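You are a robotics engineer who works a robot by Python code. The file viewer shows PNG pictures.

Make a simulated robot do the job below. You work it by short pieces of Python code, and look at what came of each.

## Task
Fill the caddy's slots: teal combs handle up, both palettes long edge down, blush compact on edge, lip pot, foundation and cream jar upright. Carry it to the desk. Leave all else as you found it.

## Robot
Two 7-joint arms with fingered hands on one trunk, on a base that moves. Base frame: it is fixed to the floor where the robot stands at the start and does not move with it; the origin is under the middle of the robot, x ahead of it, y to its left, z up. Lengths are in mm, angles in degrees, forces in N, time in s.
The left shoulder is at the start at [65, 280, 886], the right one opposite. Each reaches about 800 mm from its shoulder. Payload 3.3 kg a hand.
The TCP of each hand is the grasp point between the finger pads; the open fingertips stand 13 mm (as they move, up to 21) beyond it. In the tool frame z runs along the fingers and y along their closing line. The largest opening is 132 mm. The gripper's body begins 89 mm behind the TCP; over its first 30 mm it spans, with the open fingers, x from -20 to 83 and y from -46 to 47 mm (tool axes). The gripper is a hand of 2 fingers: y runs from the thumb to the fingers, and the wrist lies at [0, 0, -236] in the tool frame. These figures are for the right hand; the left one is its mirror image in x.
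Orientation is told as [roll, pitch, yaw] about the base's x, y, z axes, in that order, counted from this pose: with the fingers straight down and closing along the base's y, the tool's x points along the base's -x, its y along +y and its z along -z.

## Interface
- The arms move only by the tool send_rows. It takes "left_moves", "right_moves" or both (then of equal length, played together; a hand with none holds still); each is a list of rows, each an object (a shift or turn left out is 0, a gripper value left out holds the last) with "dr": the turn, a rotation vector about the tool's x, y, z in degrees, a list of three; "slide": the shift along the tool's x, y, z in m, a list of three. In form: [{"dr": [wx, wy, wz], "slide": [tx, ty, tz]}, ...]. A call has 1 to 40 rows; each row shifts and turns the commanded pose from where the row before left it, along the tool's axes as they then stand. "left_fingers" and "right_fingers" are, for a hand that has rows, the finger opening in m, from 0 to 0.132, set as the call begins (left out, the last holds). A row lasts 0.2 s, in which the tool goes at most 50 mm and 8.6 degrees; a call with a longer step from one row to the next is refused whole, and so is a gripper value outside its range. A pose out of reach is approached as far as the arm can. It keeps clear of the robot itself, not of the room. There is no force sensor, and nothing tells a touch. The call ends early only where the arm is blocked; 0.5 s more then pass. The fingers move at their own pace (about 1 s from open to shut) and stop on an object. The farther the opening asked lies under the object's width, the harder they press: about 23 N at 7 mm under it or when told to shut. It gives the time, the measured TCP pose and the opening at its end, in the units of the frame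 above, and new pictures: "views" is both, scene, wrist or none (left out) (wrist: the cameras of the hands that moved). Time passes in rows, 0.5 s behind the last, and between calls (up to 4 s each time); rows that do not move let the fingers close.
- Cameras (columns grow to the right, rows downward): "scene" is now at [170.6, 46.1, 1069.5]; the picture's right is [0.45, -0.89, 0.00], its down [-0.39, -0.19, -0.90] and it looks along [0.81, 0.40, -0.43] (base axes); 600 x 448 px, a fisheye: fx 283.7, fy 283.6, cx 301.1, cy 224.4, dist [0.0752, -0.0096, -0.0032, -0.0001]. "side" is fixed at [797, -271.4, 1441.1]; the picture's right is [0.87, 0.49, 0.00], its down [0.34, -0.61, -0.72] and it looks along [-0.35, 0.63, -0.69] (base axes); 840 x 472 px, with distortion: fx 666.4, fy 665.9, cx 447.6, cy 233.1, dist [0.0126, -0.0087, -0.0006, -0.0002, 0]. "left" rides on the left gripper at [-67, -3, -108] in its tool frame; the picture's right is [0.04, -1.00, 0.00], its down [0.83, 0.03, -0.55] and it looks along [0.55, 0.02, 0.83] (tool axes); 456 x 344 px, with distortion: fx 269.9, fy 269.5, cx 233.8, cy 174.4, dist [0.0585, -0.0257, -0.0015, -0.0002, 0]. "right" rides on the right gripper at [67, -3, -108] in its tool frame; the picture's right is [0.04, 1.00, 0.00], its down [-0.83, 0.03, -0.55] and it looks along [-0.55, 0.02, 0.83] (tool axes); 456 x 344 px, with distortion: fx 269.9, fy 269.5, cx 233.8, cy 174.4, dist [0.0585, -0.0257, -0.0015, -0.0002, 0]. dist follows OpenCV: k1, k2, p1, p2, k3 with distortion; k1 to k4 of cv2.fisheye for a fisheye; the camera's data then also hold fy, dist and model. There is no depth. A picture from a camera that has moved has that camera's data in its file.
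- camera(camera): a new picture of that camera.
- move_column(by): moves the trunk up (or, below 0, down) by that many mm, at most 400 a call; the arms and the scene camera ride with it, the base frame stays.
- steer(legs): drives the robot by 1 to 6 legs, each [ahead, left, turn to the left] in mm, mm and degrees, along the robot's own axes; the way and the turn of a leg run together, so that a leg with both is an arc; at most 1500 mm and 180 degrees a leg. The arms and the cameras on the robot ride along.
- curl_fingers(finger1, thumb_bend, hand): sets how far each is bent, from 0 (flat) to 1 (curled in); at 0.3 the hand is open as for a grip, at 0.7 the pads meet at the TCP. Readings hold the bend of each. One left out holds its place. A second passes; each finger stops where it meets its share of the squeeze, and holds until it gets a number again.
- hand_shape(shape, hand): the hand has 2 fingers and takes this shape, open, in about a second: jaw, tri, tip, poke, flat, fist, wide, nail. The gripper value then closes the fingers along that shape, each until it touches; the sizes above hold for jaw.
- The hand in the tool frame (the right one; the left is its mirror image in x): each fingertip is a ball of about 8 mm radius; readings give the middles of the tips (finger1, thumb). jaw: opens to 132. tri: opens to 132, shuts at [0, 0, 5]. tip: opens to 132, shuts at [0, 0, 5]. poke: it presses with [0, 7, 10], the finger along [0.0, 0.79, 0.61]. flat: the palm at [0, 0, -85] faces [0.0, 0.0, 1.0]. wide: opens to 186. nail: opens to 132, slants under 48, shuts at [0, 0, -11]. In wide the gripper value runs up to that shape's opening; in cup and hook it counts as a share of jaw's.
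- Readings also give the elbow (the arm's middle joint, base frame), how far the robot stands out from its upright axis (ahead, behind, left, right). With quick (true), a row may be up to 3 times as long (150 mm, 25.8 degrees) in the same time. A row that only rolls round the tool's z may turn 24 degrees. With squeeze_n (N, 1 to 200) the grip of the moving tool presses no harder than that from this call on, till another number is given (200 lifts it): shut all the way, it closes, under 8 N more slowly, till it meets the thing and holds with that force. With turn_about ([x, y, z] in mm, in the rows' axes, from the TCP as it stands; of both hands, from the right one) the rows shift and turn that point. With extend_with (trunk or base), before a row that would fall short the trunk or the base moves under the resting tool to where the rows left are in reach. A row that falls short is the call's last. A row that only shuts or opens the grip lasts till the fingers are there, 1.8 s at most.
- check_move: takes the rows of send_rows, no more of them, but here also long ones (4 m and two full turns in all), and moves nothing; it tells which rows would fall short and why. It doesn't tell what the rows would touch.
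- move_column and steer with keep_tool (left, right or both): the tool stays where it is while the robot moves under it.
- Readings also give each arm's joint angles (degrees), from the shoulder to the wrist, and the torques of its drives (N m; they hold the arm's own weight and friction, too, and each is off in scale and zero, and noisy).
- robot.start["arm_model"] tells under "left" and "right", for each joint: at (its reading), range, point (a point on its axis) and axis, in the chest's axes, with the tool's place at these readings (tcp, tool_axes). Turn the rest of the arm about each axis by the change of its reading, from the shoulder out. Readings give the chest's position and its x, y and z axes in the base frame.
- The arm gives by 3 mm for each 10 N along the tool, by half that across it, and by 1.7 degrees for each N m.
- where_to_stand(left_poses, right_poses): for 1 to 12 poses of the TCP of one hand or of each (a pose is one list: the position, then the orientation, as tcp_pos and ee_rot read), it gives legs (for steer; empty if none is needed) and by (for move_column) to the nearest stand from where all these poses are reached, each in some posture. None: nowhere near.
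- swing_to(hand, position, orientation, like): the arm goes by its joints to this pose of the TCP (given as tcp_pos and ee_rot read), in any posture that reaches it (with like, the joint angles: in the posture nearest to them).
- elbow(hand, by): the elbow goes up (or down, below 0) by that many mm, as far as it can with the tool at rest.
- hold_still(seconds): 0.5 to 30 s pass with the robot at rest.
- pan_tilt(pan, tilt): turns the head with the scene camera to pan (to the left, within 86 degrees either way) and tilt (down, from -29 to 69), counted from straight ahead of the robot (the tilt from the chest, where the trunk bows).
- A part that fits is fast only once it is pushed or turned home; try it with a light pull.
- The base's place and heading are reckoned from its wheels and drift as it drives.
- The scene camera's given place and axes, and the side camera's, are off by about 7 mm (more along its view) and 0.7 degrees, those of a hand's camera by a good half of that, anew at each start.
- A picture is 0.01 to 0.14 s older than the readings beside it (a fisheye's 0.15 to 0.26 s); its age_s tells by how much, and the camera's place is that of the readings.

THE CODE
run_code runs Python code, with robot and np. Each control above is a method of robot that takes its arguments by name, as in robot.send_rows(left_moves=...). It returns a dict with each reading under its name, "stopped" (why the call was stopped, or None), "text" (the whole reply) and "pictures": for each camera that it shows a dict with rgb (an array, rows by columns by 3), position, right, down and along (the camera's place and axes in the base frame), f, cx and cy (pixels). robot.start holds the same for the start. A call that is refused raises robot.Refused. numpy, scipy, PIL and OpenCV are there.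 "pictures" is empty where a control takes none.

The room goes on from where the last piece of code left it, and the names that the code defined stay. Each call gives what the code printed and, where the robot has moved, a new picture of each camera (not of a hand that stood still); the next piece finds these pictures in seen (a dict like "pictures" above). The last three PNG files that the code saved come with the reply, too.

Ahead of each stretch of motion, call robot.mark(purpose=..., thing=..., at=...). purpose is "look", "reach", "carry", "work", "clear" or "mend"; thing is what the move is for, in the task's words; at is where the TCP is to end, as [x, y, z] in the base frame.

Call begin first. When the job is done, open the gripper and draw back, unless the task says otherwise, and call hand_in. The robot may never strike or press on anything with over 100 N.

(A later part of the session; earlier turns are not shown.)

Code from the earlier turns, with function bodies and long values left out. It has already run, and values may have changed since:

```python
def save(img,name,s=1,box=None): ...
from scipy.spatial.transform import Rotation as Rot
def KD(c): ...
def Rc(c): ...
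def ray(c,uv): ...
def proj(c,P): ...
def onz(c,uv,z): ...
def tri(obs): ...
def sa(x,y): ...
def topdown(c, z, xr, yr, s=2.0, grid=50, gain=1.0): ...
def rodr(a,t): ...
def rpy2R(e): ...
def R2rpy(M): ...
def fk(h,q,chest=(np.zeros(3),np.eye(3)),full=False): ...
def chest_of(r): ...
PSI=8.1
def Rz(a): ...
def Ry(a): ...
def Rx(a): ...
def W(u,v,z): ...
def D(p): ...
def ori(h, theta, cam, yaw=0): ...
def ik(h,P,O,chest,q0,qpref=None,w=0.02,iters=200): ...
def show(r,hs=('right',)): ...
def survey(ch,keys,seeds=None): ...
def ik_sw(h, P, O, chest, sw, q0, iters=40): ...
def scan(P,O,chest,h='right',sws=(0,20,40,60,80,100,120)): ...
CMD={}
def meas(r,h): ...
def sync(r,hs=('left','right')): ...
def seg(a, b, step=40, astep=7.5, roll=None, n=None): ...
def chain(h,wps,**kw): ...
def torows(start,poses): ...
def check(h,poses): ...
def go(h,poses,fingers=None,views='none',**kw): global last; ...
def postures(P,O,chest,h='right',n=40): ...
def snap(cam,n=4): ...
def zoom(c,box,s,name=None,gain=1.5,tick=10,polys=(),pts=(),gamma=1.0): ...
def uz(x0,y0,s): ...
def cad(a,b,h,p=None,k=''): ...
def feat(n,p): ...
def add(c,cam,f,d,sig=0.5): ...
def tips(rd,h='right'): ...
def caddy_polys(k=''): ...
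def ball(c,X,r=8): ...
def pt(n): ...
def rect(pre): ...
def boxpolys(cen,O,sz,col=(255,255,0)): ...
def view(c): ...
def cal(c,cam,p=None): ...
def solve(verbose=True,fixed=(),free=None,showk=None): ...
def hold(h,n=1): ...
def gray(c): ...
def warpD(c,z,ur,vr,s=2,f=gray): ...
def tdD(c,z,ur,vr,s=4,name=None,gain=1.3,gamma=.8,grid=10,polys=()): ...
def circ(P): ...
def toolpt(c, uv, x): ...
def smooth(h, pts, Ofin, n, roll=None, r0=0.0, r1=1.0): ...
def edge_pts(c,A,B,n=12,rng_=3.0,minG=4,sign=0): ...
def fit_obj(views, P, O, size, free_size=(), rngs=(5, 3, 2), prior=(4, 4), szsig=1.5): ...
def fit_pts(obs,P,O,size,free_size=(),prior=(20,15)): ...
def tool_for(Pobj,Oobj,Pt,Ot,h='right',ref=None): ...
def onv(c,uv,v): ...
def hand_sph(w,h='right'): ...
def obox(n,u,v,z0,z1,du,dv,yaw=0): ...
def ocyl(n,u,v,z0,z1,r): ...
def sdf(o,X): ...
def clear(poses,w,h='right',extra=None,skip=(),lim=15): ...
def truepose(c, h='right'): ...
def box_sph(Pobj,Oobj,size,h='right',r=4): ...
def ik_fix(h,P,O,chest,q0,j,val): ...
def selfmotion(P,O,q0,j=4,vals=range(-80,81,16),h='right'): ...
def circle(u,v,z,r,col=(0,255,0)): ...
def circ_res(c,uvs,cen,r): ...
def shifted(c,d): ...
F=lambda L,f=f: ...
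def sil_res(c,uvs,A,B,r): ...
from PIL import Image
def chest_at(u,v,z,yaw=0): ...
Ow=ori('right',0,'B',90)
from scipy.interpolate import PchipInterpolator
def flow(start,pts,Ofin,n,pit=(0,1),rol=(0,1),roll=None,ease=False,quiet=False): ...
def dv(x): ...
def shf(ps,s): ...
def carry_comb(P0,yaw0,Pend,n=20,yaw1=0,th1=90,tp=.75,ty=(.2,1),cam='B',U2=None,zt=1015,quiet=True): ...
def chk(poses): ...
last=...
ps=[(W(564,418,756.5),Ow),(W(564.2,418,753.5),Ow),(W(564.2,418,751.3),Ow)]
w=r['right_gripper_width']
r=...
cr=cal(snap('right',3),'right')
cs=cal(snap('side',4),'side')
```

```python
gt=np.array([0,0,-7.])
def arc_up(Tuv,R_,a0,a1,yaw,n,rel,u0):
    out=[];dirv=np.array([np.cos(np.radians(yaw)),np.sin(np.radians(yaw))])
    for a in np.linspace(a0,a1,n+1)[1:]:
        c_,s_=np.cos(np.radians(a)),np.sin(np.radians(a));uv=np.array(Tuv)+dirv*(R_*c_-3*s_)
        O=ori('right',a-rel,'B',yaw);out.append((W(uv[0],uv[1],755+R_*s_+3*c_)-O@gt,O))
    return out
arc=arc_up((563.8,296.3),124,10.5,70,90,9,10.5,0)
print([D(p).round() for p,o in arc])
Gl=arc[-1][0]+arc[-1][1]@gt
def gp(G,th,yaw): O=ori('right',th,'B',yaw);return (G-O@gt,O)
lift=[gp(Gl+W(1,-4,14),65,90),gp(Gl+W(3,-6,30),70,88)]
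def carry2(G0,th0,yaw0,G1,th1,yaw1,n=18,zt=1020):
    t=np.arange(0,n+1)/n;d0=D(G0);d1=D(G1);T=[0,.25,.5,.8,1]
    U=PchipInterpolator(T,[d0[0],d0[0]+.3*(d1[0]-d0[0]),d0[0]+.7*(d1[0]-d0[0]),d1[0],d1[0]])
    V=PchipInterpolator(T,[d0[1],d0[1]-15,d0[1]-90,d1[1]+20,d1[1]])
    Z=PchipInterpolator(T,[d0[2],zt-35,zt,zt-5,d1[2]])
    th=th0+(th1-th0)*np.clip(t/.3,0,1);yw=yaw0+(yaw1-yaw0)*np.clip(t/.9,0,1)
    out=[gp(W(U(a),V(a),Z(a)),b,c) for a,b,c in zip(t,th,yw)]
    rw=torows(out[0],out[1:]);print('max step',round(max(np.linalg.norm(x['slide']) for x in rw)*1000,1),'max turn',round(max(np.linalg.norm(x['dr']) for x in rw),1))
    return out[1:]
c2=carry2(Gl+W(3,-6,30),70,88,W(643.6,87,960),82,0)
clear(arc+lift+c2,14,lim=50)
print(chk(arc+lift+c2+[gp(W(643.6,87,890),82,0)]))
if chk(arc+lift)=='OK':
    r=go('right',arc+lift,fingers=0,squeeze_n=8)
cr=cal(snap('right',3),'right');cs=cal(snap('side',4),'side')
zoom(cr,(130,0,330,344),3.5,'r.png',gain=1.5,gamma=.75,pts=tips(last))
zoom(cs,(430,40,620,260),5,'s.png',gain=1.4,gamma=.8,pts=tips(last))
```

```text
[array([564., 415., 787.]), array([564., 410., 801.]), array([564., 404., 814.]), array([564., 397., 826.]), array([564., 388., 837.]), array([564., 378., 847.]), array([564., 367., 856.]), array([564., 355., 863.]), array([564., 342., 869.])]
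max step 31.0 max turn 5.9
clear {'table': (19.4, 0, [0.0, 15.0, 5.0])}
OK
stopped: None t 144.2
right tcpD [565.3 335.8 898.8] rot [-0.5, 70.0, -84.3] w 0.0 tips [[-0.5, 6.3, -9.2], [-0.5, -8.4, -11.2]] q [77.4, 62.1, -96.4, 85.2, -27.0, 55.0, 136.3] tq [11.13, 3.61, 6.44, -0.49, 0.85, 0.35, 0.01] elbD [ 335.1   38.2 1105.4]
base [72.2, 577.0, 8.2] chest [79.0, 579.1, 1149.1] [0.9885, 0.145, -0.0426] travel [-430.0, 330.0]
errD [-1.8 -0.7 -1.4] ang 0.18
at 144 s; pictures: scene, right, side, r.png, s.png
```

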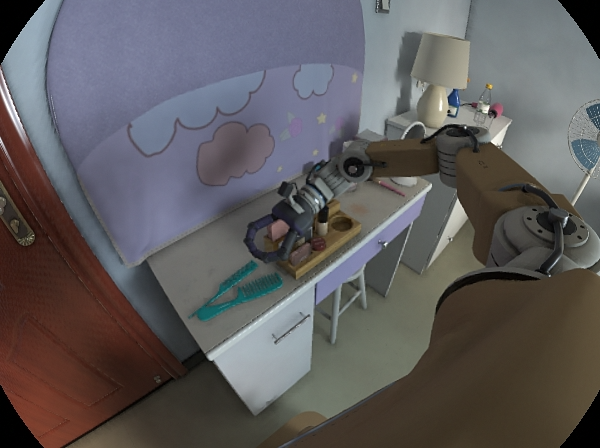

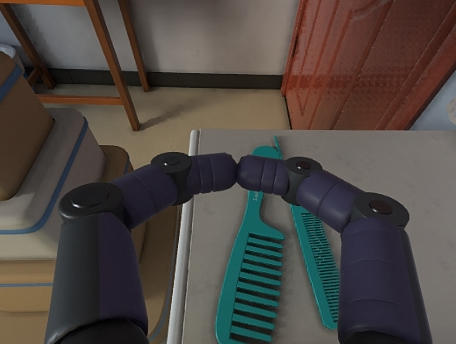

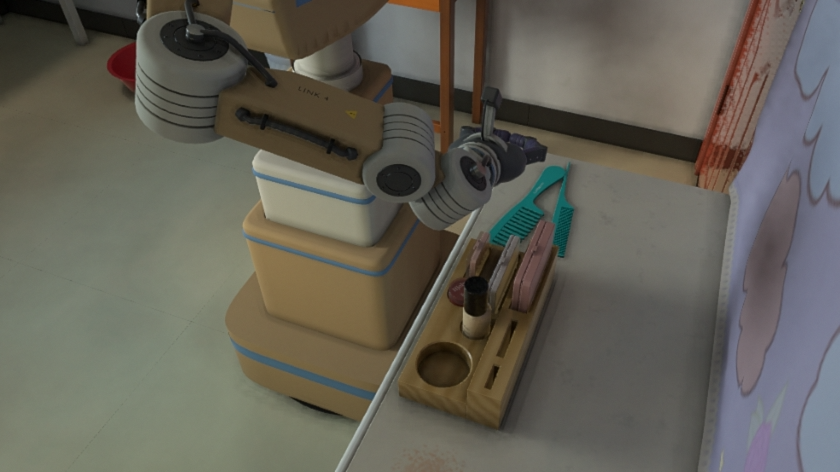

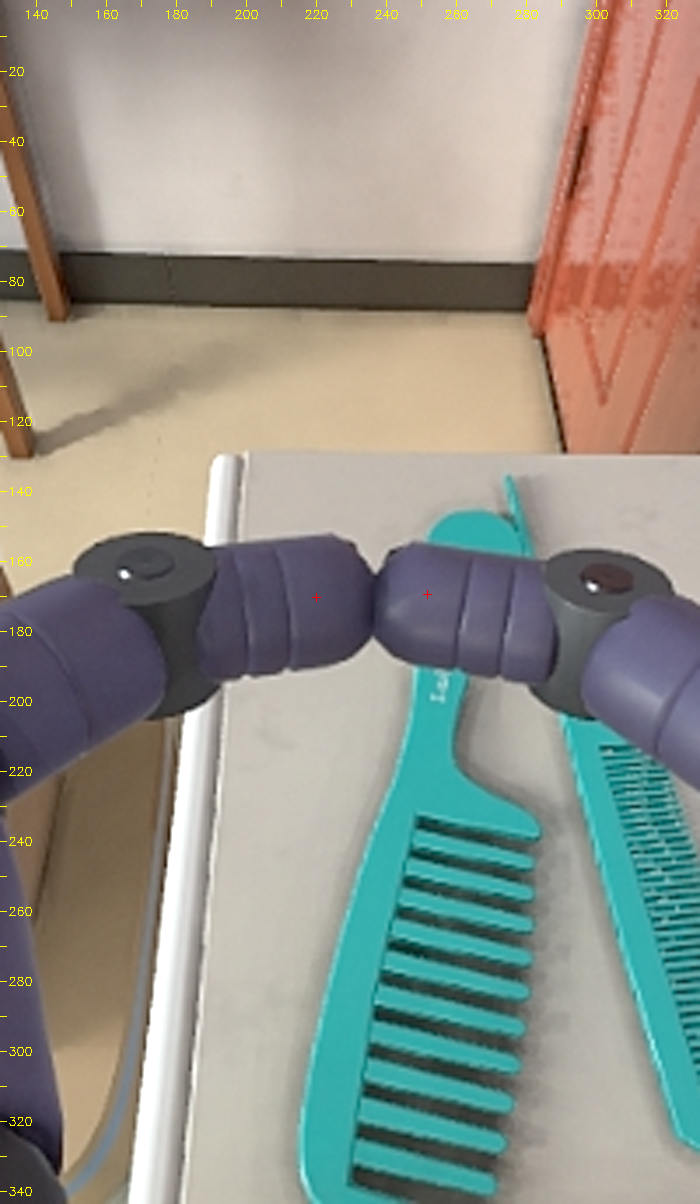

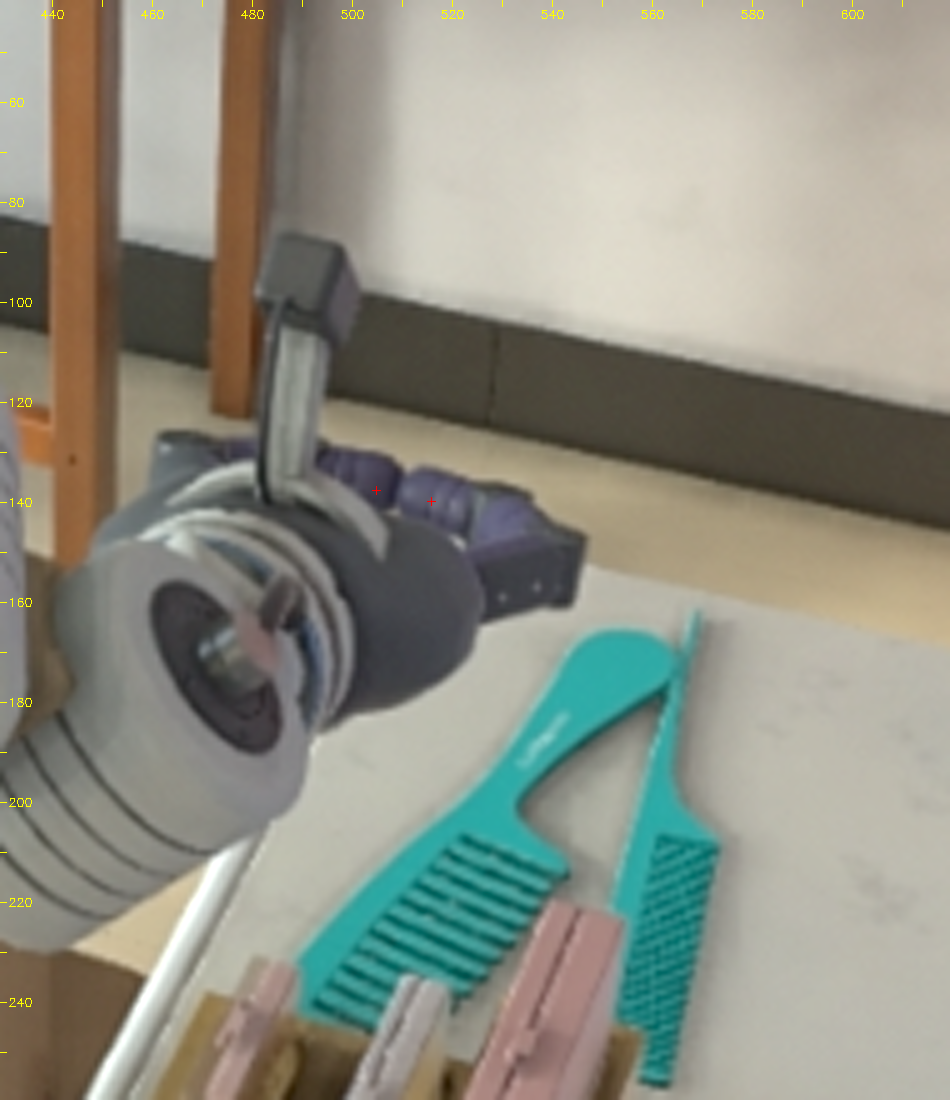

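```python
tdD(cr,760,(505,680),(240,520),4.6,'r_top.png',gain=1.3)
tdD(cs,760,(505,680),(240,520),4.6,'s_top.png',gain=1.4)
cl=snap('left',2);Image.fromarray(cl['rgb']).resize((912,688),Image.LANCZOS).save('l.png')
```

```text
at 144 s; pictures: r_top.png, s_top.png, l.png
```

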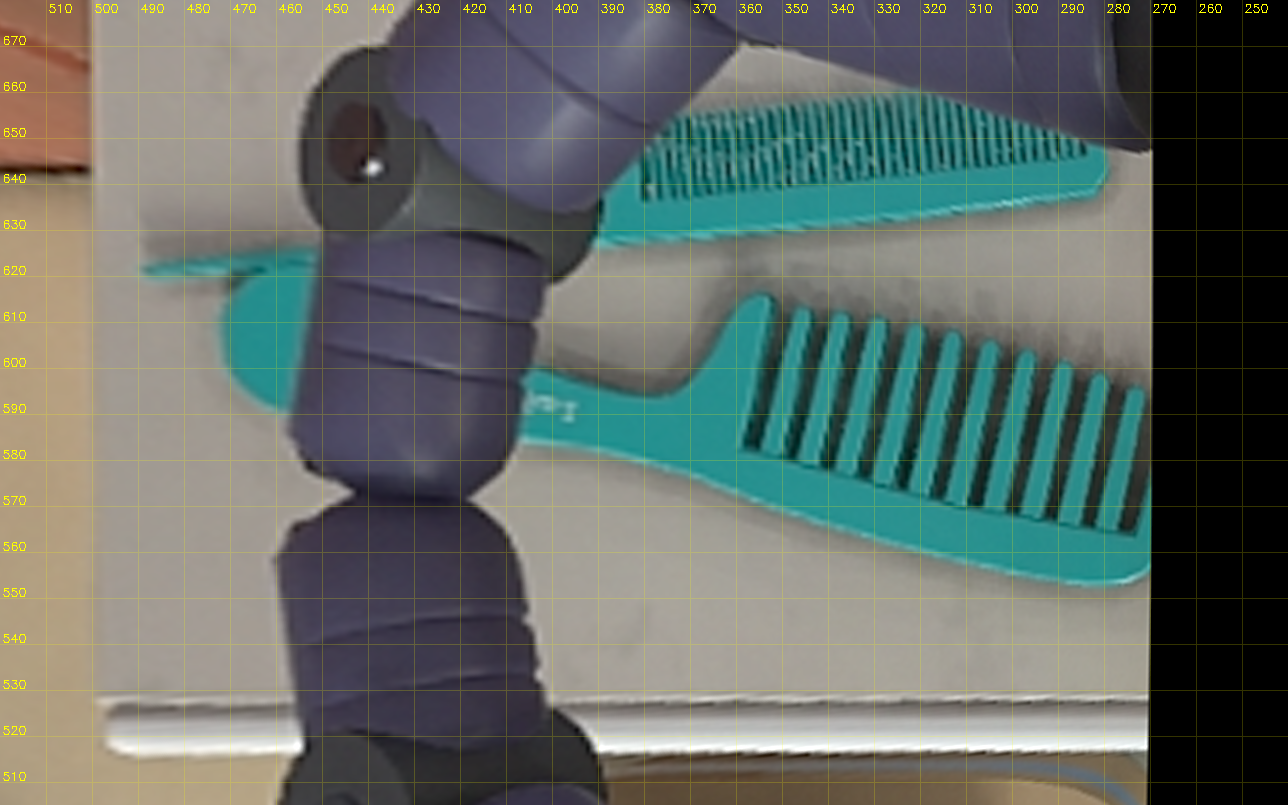

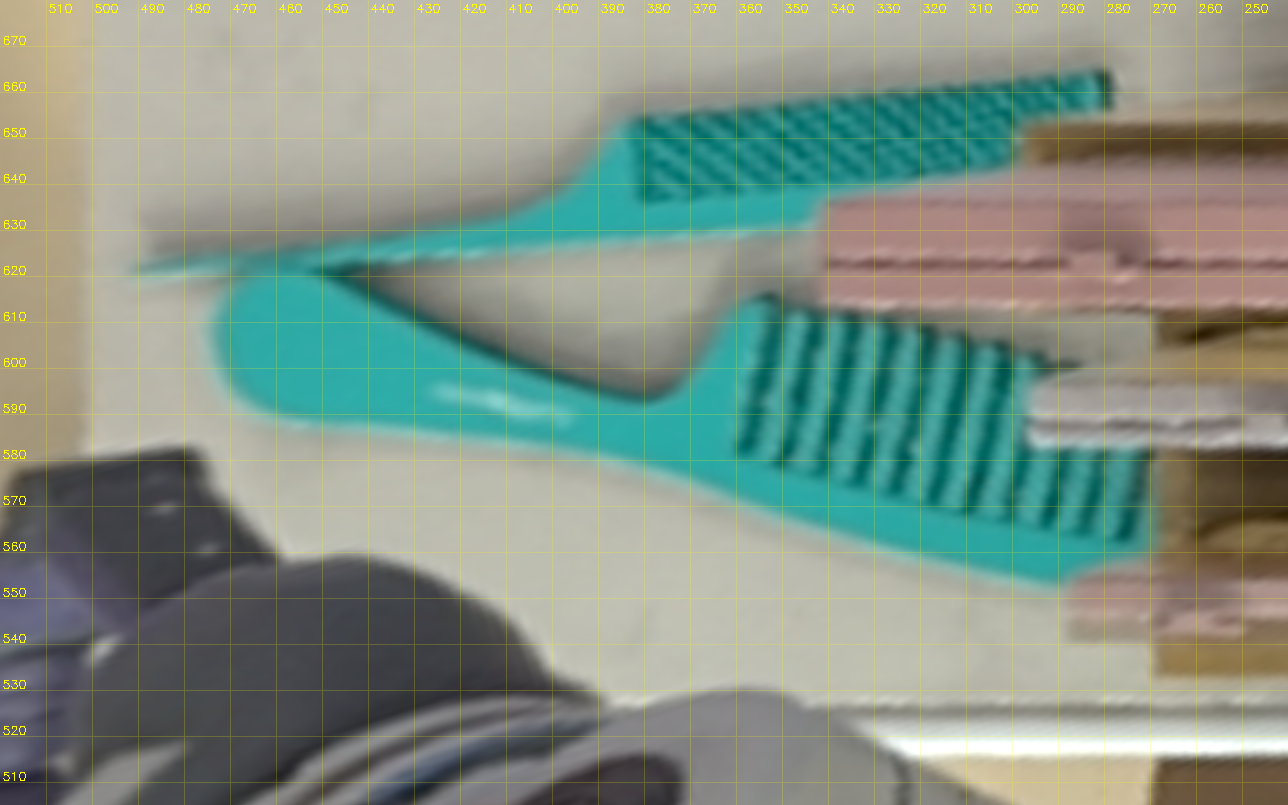

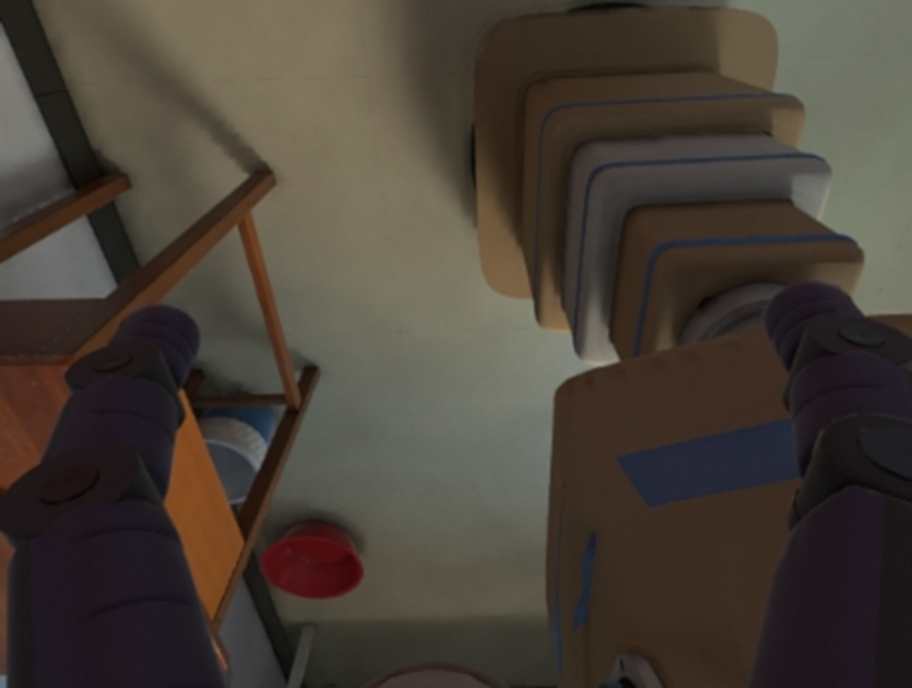

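```python
def Oaxes(z,x):
    z=Rz(PSI)@np.array(z,float);x=Rz(PSI)@np.array(x,float);z/=np.linalg.norm(z);x=x-z*(x@z);x/=np.linalg.norm(x);return np.c_[x,np.cross(z,x),z]
def Oside(phi,s,pitch=0):
    # fingers level along yaw phi, closing vertical; s=+1: tool x to the left of z
    c_,s_=np.cos(np.radians(phi)),np.sin(np.radians(phi));cp,sp=np.cos(np.radians(pitch)),np.sin(np.radians(pitch))
    return Oaxes([c_*cp,s_*cp,-sp],[-s*s_,s*c_,0])
ch=chest_of(last)
for phi in (-60,-45,-30):
    for s in (-1,1):
        print('left pick',phi,s)
        for m,q,e in postures(W(578,535,757.5),Oside(phi,s),ch,'left',n=30)[:3]: print('   ',round(m),q.round(0),e.round(0))
for phi in (30,45):
    for s in (-1,1):
        print('right pick',phi,s)
        for m,q,e in postures(W(500,400,757),Oside(phi,s),ch,'right',n=30)[:3]: print('   ',round(m),q.round(0),e.round(0))
```

```text
left pick -60 -1
    42 [  36.   19.  -95.   65.   32.   22. -129.] [332. 909. 912.]
    30 [  45.   15. -117.   60.   51.   14. -113.] [360. 893. 928.]
    26 [  27.   19.  -71.   68.    9.   26. -146.] [301. 909. 894.]
left pick -60 1
    42 [ 28.  19. -74.  68.  12.  26.  36.] [305. 911. 897.]
    32 [ 15.   9. -34.  66. -30.  23.   4.] [262. 871. 872.]
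    25 [ 13.   2. -18.  62. -45.  17.  -9.] [256. 844. 868.]
left pick -45 -1
    38 [  31.   15.  -97.   70.   46.    6. -134.] [310. 891. 895.]
    15 [  15.   14.  -64.   75.   18.   16. -157.] [252. 885. 871.]
    8 [ -0. -15.   3.  69. -47.   5. 153.] [192. 769. 866.]
left pick -45 1
    38 [ 21.  15. -76.  73.  28.  13.  31.] [273. 892. 878.]
    35 [ 12.  12. -56.  75.  10.  17.  17.] [238. 878. 866.]
    28 [  5.   5. -37.  75.  -9.  17.   3.] [211. 851. 859.]
left pick -30 -1
    16 [  14.    6.  -74.   71.   43.    7. -156.] [242. 845. 864.]
    8 [ -8. -15. -16.  75. -16.  16. 158.] [155. 761. 869.]
    1 [ -4.  -6. -32.  76.   1.  17. 171.] [167. 794. 861.]
left pick -30 1
    26 [  6.   3. -57.  74.  28.  13.  12.] [208. 833. 859.]
    21 [ -0.  -2. -43.  75.  13.  16.   1.] [183. 814. 858.]
    14 [ -6.  -9. -27.  75.  -5.  17. -13.] [162. 784. 863.]
right pick 30 -1
    24 [   2.   40.  -76.   95.   51.   16. -148.] [183. 115. 907.]
    23 [  10.   40.  -89.   93.   61.   12. -144.] [210. 114. 910.]
    19 [  -5.   38.  -63.   96.   41.   19. -153.] [159. 121. 904.]
right pick 30 1
    47 [-12.  35. -52.  97.  31.  21.  23.] [136. 130. 901.]
    46 [-19.  30. -37.  98.  17.  23.  16.] [107. 151. 896.]
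    43 [-23.  23. -23.  99.   1.  24.   9.] [ 83. 180. 890.]
right pick 45 -1
    33 [  11.   47.  -81.   91.   42.   25. -139.] [217.  86. 933.]
    32 [  19.   47.  -95.   90.   52.   22. -134.] [241.  87. 938.]
    22 [  -4.   44.  -53.   94.   19.   29. -150.] [171.  97. 921.]
right pick 45 1
    51 [ -1.  45. -60.  93.  25.  29.  33.] [182.  92. 924.]
    50 [ -9.  40. -41.  94.   8.  30.  24.] [152. 107. 914.]
    49 [-17.  27. -15.  93. -22.  29.   9.] [117. 153. 892.]
at 144 s; pictures: none, as the robot has not moved
```

```python
for (bu,bv,cz) in [(180,125,1149),(210,125,1149)]:
    c_=chest_at(bu,bv,cz);print('===',bu,bv,cz)
    for nm,h,P,O in [('L ins45','left',W(643,86,950),ori('left',45,'B',-90)),('L hov45','left',W(643,86,1060),ori('left',45,'B',-90)),
                     ('L ins60','left',W(643,86,950),ori('left',60,'B',-90)),('L hov60','left',W(643,86,1060),ori('left',60,'B',-90)),
                     ('R ins45','right',W(643,30,890),ori('right',45,'B',90)),('R hov45','right',W(643,-60,1000),ori('right',45,'B',90)),
                     ('jar','right',W(803,-121,775),ori('right',45,'B',0)),('jarA','right',W(803,-121,775),ori('right',45,'A',0)),('jarplace','right',W(582,38,800),ori('right',45,'B',25))]:
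        print(nm)
        for m,q,e in postures(P,O,c_,h,n=30)[:3]: print('   ',round(m),q.round(0),e.round(0))
```

```text
=== 180 125 1149
L ins45
    9 [ 81.  10. -60.  68. -75.   6. 144.] [ 499.  431. 1108.]
    1 [ 115.   10. -131.   82.   -4.   31. -171.] [ 486.  433. 1244.]
L hov45
    12 [101.  11. -71.  67. -72.  23. 156.] [ 497.  431. 1205.]
L ins60
    19 [ 70.  17. -55.  75. -65.  11. 139.] [ 482.  466. 1058.]
    0 [ 108.   15. -136.   84.   16.   27. -172.] [ 492.  462. 1208.]
L hov60
    16 [ 85.  17. -55.  76. -68.  17. 152.] [ 496.  468. 1130.]
    5 [ 118.   20. -125.   86.    4.   34. -167.] [ 471.  482. 1259.]
    5 [ 80.  12. -42.  72. -79.   9. 146.] [ 498.  447. 1111.]
R ins45
    23 [ 81.  34. -78.  81. -61.  21. 140.] [ 465. -294. 1105.]
    12 [ 75.  31. -64.  77. -72.  15. 134.] [ 465. -284. 1081.]
R hov45
    20 [104.  44. -92.  81. -64.  41. 141.] [ 434. -340. 1195.]
    10 [ 98.  43. -80.  78. -74.  36. 136.] [ 441. -335. 1177.]
    9 [-56. 138.  50.  88. -27.  50. 161.] [ 417. -336. 1252.]
jar
    37 [ 34.  14. -24.  77. -13. -58. 128.] [ 385. -215.  920.]
    31 [ 38.  19. -32.  76. -19. -57. 141.] [ 394. -235.  934.]
    31 [  85.   26. -116.   75.  -28.  -32. -139.] [ 479. -263. 1101.]
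jarA
    53 [ 58.  30. -69.  75. -31. -46.   4.] [ 437. -280. 1009.]
    53 [ 69.  31. -87.  75. -31. -41.  18.] [ 455. -281. 1045.]
    51 [ 51.  28. -56.  75. -29. -50.  -8.] [ 424. -272.  984.]
jarplace
    21 [  60.   30.  -85.  123.  -56.  -67. -143.] [ 438. -275. 1007.]
    20 [  1.  -2. -40. 124.  51. -74.  49.] [ 226. -128.  858.]
    20 [  75.   26. -103.  124.  -51.  -64. -130.] [ 471. -261. 1063.]
=== 210 125 1149
L ins45
    15 [ 82.  15. -65.  83. -69.   6. 155.] [ 526.  456. 1108.]
    1 [ 74.  10. -49.  79. -83.  -4. 149.] [ 523.  433. 1075.]
    0 [ 124.    5. -147.   91.   15.   24. -160.] [ 502.  411. 1282.]
L hov45
    10 [ 129.   14. -126.   90.   -8.   36. -162.] [ 480.  452. 1310.]
    4 [103.  16. -76.  82. -64.  23. 168.] [ 522.  458. 1210.]
    2 [ 94.  11. -56.  76. -82.  11. 160.] [ 531.  436. 1173.]
L ins60
    19 [ 66.  19. -52.  86. -65.   6. 144.] [ 501.  480. 1039.]
    7 [ 60.  13. -38.  83. -77.  -2. 138.] [ 496.  455. 1016.]
    1 [  97.   26. -110.   93.  -13.   22.  171.] [ 514.  507. 1164.]
L hov60
    10 [ 85.  22. -59.  89. -62.  16. 162.] [ 519.  491. 1128.]
    4 [ 76.  14. -39.  85. -80.   6. 154.] [ 523.  458. 1092.]
    1 [ 117.   25. -117.   95.   -6.   28. -171.] [ 496.  505. 1252.]
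R ins45
    26 [ 80.  38. -78.  92. -58.  18. 146.] [ 482. -316. 1102.]
    22 [ 87.  39. -90.  94. -49.  21. 150.] [ 483. -319. 1126.]
    13 [ 71.  35. -62.  89. -71.  12. 141.] [ 481. -305. 1071.]
R hov45
    22 [108.  51. -97.  94. -57.  40. 150.] [ 441. -364. 1201.]
    16 [ 99.  50. -81.  91. -68.  36. 145.] [ 449. -360. 1176.]
    9 [-57. 132.  57.  97. -35.  45. 159.] [ 431. -359. 1242.]
jar
    39 [ 29.  16. -24.  86. -13. -62. 129.] [ 390. -225.  906.]
    33 [  84.   31. -114.   85.  -29.  -39. -139.] [ 499. -284. 1098.]
    27 [ 24.   4. -12.  87.   3. -63. 100.] [ 376. -170.  889.]
jarA
    53 [ 48.  32. -55.  85. -31. -54.  -5.] [ 437. -290.  977.]
    52 [ 55.  34. -68.  84. -32. -51.   6.] [ 452. -298. 1003.]
    51 [ 64.  35. -81.  84. -33. -47.  17.] [ 467. -301. 1030.]
jarplace
    15 [ 25.  25. -78. 129.  56. -78.  92.] [ 353. -256.  897.]
    15 [ 24.  27. -76. 129.  43. -78. 103.] [ 350. -266.  900.]
    14 [ 21.  29. -57. 130. -16. -78. 149.] [ 343. -278.  902.]
at 144 s; pictures: none, as the robot has not moved
```

```python
for phi in (-90,-80,-70):
    print('left pick',phi)
    for m,q,e in postures(W(578,535,757.5),Oside(phi,1),ch,'left',n=30)[:3]: print('   ',round(m),q.round(0),e.round(0))
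for (bu,bv,cz) in [(180,125,1149),(210,125,1149),(200,100,1230)]:
    c_=chest_at(bu,bv,cz);print('===',bu,bv,cz)
    for nm,h,P,O in [('L ins10','left',W(643,86,950),ori('left',10,'A',-90)),('L hov10','left',W(643,86,1060),ori('left',10,'A',-90)),
                     ('L ins20','left',W(643,86,950),ori('left',20,'A',-90)),('L hov20','left',W(643,86,1060),ori('left',20,'A',-90))]:
        print(nm)
        for m,q,e in postures(P,O,c_,h,n=40)[:3]: print('   ',round(m),q.round(0),e.round(0))
```

```text
left pick -90
left pick -80
    37 [ 42.  14. -81.  46.  -2.  52.  40.] [363. 884. 929.]
    36 [ 41.  13. -72.  44. -17.  51.  28.] [362. 879. 927.]
    32 [  45.    9. -106.   36.   38.   51.   73.] [368. 862. 930.]
left pick -70
    41 [ 35.  18. -77.  60.   4.  37.  38.] [333. 906. 912.]
    39 [ 30.  16. -60.  59. -15.  37.  23.] [320. 898. 902.]
    36 [ 27.  13. -50.  57. -28.  35.  13.] [315. 888. 896.]
=== 180 125 1149
L ins10
    1 [ 118.  -22. -128.   45.  -56.   53.  -11.] [ 454.  272. 1245.]
L hov10
    0 [ 134.  -23. -144.   46.  -24.   75.   16.] [ 423.  276. 1305.]
L ins20
    14 [ 110.   -9. -105.   53.  -66.   33.  -19.] [ 483.  332. 1230.]
    13 [ 123.  -10. -134.   67.  -25.   46.   11.] [ 465.  333. 1277.]
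    5 [105. -11. -92.  44. -79.  23. -31.] [ 485.  322. 1211.]
L hov20
    9 [ 128.  -14. -121.   48.  -56.   60.  -11.] [ 444.  311. 1300.]
    5 [ 125.  -18. -118.   36.  -70.   60.  -25.] [ 444.  289. 1284.]
=== 210 125 1149
L ins10
    6 [ 114.  -17. -107.   51.  -74.   34.  -18.] [ 495.  292. 1241.]
L hov10
    2 [ 135.  -21. -129.   51.  -53.   67.   -4.] [ 447.  279. 1315.]
L ins20
    6 [104.  -4. -87.  63. -78.  17. -19.] [ 523.  354. 1209.]
L hov20
    15 [ 127.   -8. -105.   57.  -68.   47.  -13.] [ 480.  335. 1303.]
    1 [122. -11. -95.  47. -83.  38. -25.] [ 486.  320. 1286.]
=== 200 100 1230
L ins10
    12 [ 103.  -11. -108.   57.  -68.   23.  -18.] [ 508.  296. 1275.]
    1 [ 95. -12. -89.  47. -83.   7. -30.] [ 509.  290. 1245.]
L hov10
    10 [ 123.  -13. -118.   59.  -62.   46.  -10.] [ 477.  289. 1360.]
    7 [ 118.  -14. -108.   51.  -77.   38.  -22.] [ 484.  282. 1341.]
L ins20
    14 [ 95.   1. -92.  66. -70.  11. -22.] [ 522.  354. 1241.]
    10 [ 117.   -6. -137.   78.  -21.   31.   11.] [ 501.  328. 1330.]
    0 [ 86.  -1. -73.  59. -84.  -4. -32.] [ 521.  345. 1206.]
L hov20
    16 [ 114.   -0. -100.   68.  -68.   31.  -14.] [ 503.  349. 1334.]
at 144 s; pictures: none, as the robot has not moved
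```

```python
def chk2(L=None,R=None):
    a={}
    if L is not None:a['left_moves']=torows(CMD['left'],L)
    if R is not None:a['right_moves']=torows(CMD['right'],R)
    r=robot.check_move(**a);t=r['text']
    return 'OK' if 'every row' in t and 'short' not in t else t[:500]
def go2(L,R,fl=None,fr=None,**kw):
    global last
    n=max(len(L),len(R));L=list(L)+[L[-1] if L else CMD['left']]*(n-len(L));R=list(R)+[R[-1] if R else CMD['right']]*(n-len(R))
    assert n<=40
    a={'left_moves':torows(CMD['left'],L),'right_moves':torows(CMD['right'],R)}
    if fl is not None:a['left_fingers']=fl/1000
    if fr is not None:a['right_fingers']=fr/1000
    r=robot.send_rows(**a,**kw);last=r;CMD['left']=L[-1];CMD['right']=R[-1]
    show(r,('left','right'))
    for h in('left','right'):
        P,O=meas(r,h);e=P-CMD[h][0];ea=np.degrees(np.linalg.norm(Rot.from_matrix(O@CMD[h][1].T).as_rotvec()))
        print(h,'errD',D(e),'ang',round(ea,2))
        if r['stopped'] or np.linalg.norm(e)>8: print('!! off',r['text'][:400]);sync(r,(h,))
    return r
OL=Oside(-75,1);GL=W(576,535,757.5)
preL=(GL-OL[:,2]*85,OL);print(D(preL[0]))
for roll in (1,-1):
  for pit,rol in [((0,1),(0,1)),((.3,1),(0,.9)),((0,.6),(0,1))]:
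    Lp=flow(CMD['left'],[W(450,760,960),W(530,670,800),preL[0]],OL,26,pit,rol,roll=roll)
    print(roll,pit,rol,chk2(L=Lp+[(GL,OL)]))
Ow2=ori('right',0,'B',80.5)
Rp=flow(CMD['right'],[W(580,365,850),W(588,385,790)],Ow2,10)
Ow3=ori('right',0,'B',90)
print(chk2(R=Rp+[(W(588,385,750),Ow2),(W(580,430,753),ori('right',0,'B',88)),(W(573,480,753),Ow3),(W(573,480,800),Ow3)]))
```

```text
[554.  617.1 757.5]
max step 17.8 max turn 7.2
1 (0, 1) (0, 1) left hand would fall short: row 12, 13, 14, 15, 16, 17, 18, 19, 20, 21, 22, 23, 24, 25, 26, 27 (row 12: joint 7 at its end (1 is at the shoulder); short by 19.0 mm and 8.0 degrees; another posture of the arm reaches the last pose; with extend_with the robot looks for a place from which the rows are in reach)
left fingertips at the last pose, as now bent (base frame): [[496.0, 607.0, 834.0], [497.0, 607.0, 685.0]]
max step 17.8 max turn 8.6
1 (0.3, 1) (0, 0.9) left hand would fall short: row 13, 14, 15, 16, 17, 18, 19, 20, 21, 22, 23, 24, 25, 26, 27 (row 13: joint 7 at its end (1 is at the shoulder); short by 18.0 mm and 9.0 degrees; another posture of the arm reaches the last pose; with extend_with the robot looks for a place from which the rows are in reach)
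left fingertips at the last pose, as now bent (base frame): [[496.0, 607.0, 834.0], [497.0, 607.0, 685.0]]
max step 17.8 max turn 8.6
1 (0, 0.6) (0, 1) left hand would fall short: row 10, 11, 12, 13, 14, 15, 16, 17, 18, 19, 20, 21, 22, 23, 24, 25, 26, 27 (row 10: joint 7 at its end (1 is at the shoulder); short by 16.0 mm and 8.0 degrees; another posture of the arm reaches the last pose; with extend_with the robot looks for a place from which the rows are in reach)
left fingertips at the last pose, as now bent (base frame): [[496.0, 607.0, 834.0], [497.0, 607.0, 685.0]]
max step 17.8 max turn 8.3
-1 (0, 1) (0, 1) left hand would fall short: row 18, 19, 20, 21, 22, 23, 24, 25, 26, 27 (row 18: joint 1, 2 at its end (1 is at the shoulder); short by 10.0 mm and 5.0 degrees; another posture of the arm reaches the last pose; with extend_with the robot looks for a place from which the rows are in reach)
left fingertips at the last pose, as now bent (base frame): [[496.0, 607.0, 834.0], [496.0, 607.0, 685.0]]
max step 17.8 max turn 9.7
-1 (0.3, 1) (0, 0.9) left hand would fall short: row 19, 20, 21, 22, 23, 24, 25, 26, 27 (row 19: joint 1, 2 at its end (1 is at the shoulder); short by 5.0 mm and 2.0 degrees; another posture of the arm reaches the last pose; with extend_with the robot looks for a place from which the rows are in reach)
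left fingertips at the last pose, as now bent (base frame): [[496.0, 607.0, 834.0], [497.0, 607.0, 685.0]]
max step 17.8 max turn 9.5
-1 (0, 0.6) (0, 1) left hand would fall short: row 14, 15, 16, 17, 18, 19, 20, 21, 22, 23, 24, 25, 26, 27 (row 14: joint 1 at its end (1 is at the shoulder); short by 12.0 mm and 6.0 degrees; another posture of the arm reaches the last pose; with extend_with the robot looks for a place from which the rows are in reach)
left fingertips at the last pose, as now bent (base frame): [[496.0, 607.0, 834.0], [496.0, 607.0, 685.0]]
max step 12.5 max turn 7.0
OK
at 144 s; pictures: scene, side
```

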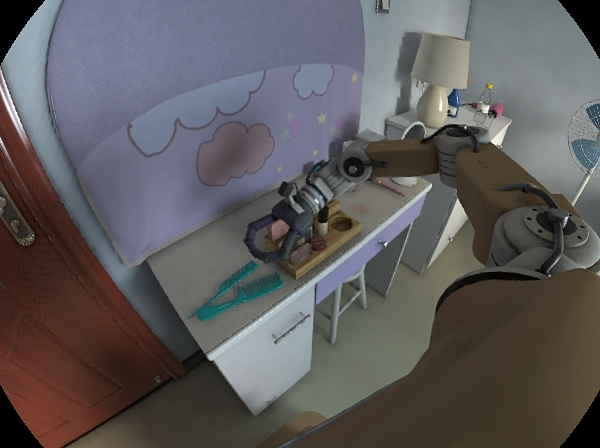

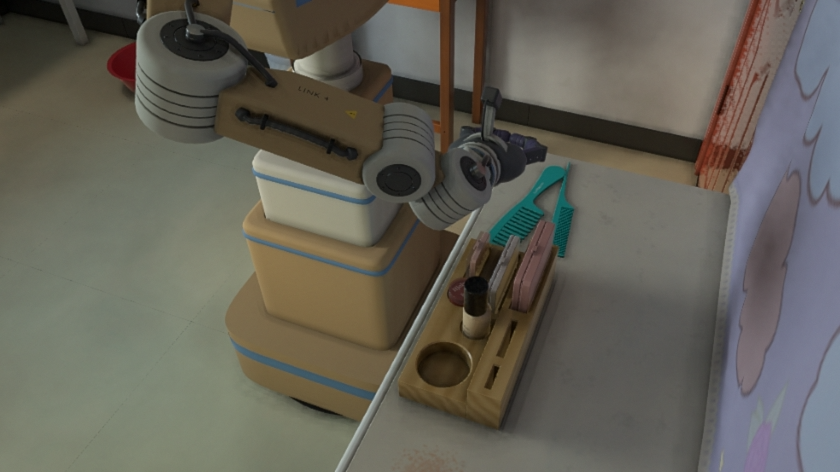

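```python
q0=np.array(last['left_joint angles'])
SL=GL-OL[:,2]*150+np.array([0,0,25]);print(D(SL))
pp=postures(SL,OL,ch,'left',n=40)
for m,q,e in pp[:6]:print(round(m),q.round(),e.round())
for q1 in [pp[0][1],pp[2][1]]:
  print()
  for t in np.linspace(0,1,11):
    P,O,pts,ax=fk('left',q0+(q1-q0)*t,ch,True)
    a,b=meas(last,'left')[0],SL;dd=np.linalg.norm(np.cross(P-a,b-a))/np.linalg.norm(b-a)
    print(round(t,1),D(P).round(),'z',dv(O[:,2]).round(1),'elb',D(pts[3]).round(),'dev',round(dd))
```

```text
[537.2 679.9 782.5]
65 [ 29.  42. -66.  75. -10.  49.  34.] [ 291. 1016.  946.]
63 [ 37.  43. -84.  75.  12.  49.  47.] [ 308. 1021.  960.]
61 [ 26.  40. -56.  74. -23.  48.  25.] [ 284. 1010.  937.]
48 [ 23.  37. -46.  71. -36.  46.  17.] [280. 999. 927.]
46 [  43.   42. -101.   72.   31.   47.   59.] [ 326. 1016.  969.]
33 [ 21.  32. -34.  67. -51.  43.   7.] [278. 984. 916.]

0.0 [ 375.  820. 1116.] z [ 0.  0. -1.] elb [ 202.  984. 1404.] dev 4
0.1 [ 406.  825. 1128.] z [ 0.  -0.3 -1. ] elb [ 193. 1030. 1372.] dev 33
0.2 [ 439.  842. 1135.] z [ 0.1 -0.5 -0.9] elb [ 188. 1070. 1331.] dev 69
0.3 [ 472.  866. 1129.] z [ 0.2 -0.7 -0.7] elb [ 186. 1101. 1282.] dev 106
0.4 [ 503.  889. 1107.] z [ 0.2 -0.8 -0.5] elb [ 190. 1122. 1229.] dev 139
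0.5 [ 530.  903. 1066.] z [ 0.3 -0.9 -0.4] elb [ 198. 1132. 1173.] dev 164
0.6 [ 552.  900. 1012.] z [ 0.4 -0.9 -0.2] elb [ 211. 1130. 1117.] dev 175
0.7 [567. 875. 949.] z [ 0.4 -0.9 -0.1] elb [ 228. 1116. 1064.] dev 165
0.8 [570. 826. 885.] z [ 0.4 -0.9 -0.1] elb [ 248. 1091. 1017.] dev 132
0.9 [561. 759. 828.] z [ 0.3 -0.9 -0. ] elb [ 270. 1058.  977.] dev 75
1.0 [537. 680. 782.] z [ 0.3 -1.  -0. ] elb [ 291. 1016.  946.] dev 0

0.0 [ 375.  820. 1116.] z [ 0.  0. -1.] elb [ 202.  984. 1404.] dev 4
0.1 [ 407.  826. 1129.] z [ 0.  -0.3 -1. ] elb [ 194. 1031. 1371.] dev 34
0.2 [ 439.  844. 1136.] z [ 0.1 -0.5 -0.9] elb [ 190. 1071. 1330.] dev 70
0.3 [ 471.  868. 1130.] z [ 0.2 -0.7 -0.7] elb [ 188. 1102. 1280.] dev 106
0.4 [ 501.  892. 1107.] z [ 0.2 -0.8 -0.5] elb [ 192. 1123. 1226.] dev 139
0.5 [ 528.  906. 1067.] z [ 0.3 -0.9 -0.4] elb [ 199. 1132. 1169.] dev 165
0.6 [ 550.  904. 1012.] z [ 0.4 -0.9 -0.2] elb [ 211. 1129. 1112.] dev 176
0.7 [564. 879. 949.] z [ 0.4 -0.9 -0.1] elb [ 227. 1114. 1058.] dev 167
0.8 [568. 831. 885.] z [ 0.4 -0.9 -0.1] elb [ 245. 1088. 1010.] dev 134
0.9 [560. 762. 828.] z [ 0.3 -0.9 -0. ] elb [ 265. 1053.  969.] dev 77
1.0 [537. 680. 783.] z [ 0.3 -1.  -0. ] elb [ 284. 1010.  937.] dev 0
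at 144 s; pictures: none, as the robot has not moved
```

```python
robot.mark(purpose='mend',thing='wide teal comb',at=[float(x) for x in W(589,386,752)])
Rp=flow(CMD['right'],[W(580,368,845),W(589,386,790),W(589.3,386,760)],Ow2,13,pit=(0,.8),rol=(0,.8))
clear(Rp[:-2],25,lim=30)
r=go('right',Rp,fingers=25,squeeze_n=5)
cr=cal(snap('right',3),'right');cs=cal(snap('side',4),'side')
zoom(cr,(130,60,350,280),5,'r.png',gain=1.5,gamma=.75,pts=tips(last))
zoom(cs,(490,150,590,250),9,'s.png',gain=1.4,gamma=.8,pts=tips(last))
tdD(cr,760,(505,680),(240,520),4.6,'r_top.png',gain=1.3)
print([D(t).round(1) for t in tips(last)])
```

```text
max step 12.2 max turn 6.8
clear {'table': (15.7, 10, [0.0, 21.0, 5.0])}
stopped: None t 147.3
right tcpD [588.3 384.9 761. ] rot [0.1, -0.3, -91.3] w 24.4 tips [[-0.5, 20.3, -10.2], [0.0, -21.0, -11.2]] q [93.4, 13.9, -113.9, 77.3, -67.2, 5.8, 164.2] tq [16.26, 1.42, 5.41, -1.67, 0.01, -0.14, 0.0] elbD [ 466.1  239.9 1141.9]
base [72.2, 577.0, 8.2] chest [80.3, 581.3, 1148.7] [0.9885, 0.145, -0.0433] travel [-430.0, 330.0]
errD [-1.  -1.1  1. ] ang 0.33
[array([608.2, 381.2, 771.2]), array([567.6, 388.4, 772.2])]
at 147 s; pictures: scene, right, side, r.png, s.png, r_top.png
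```

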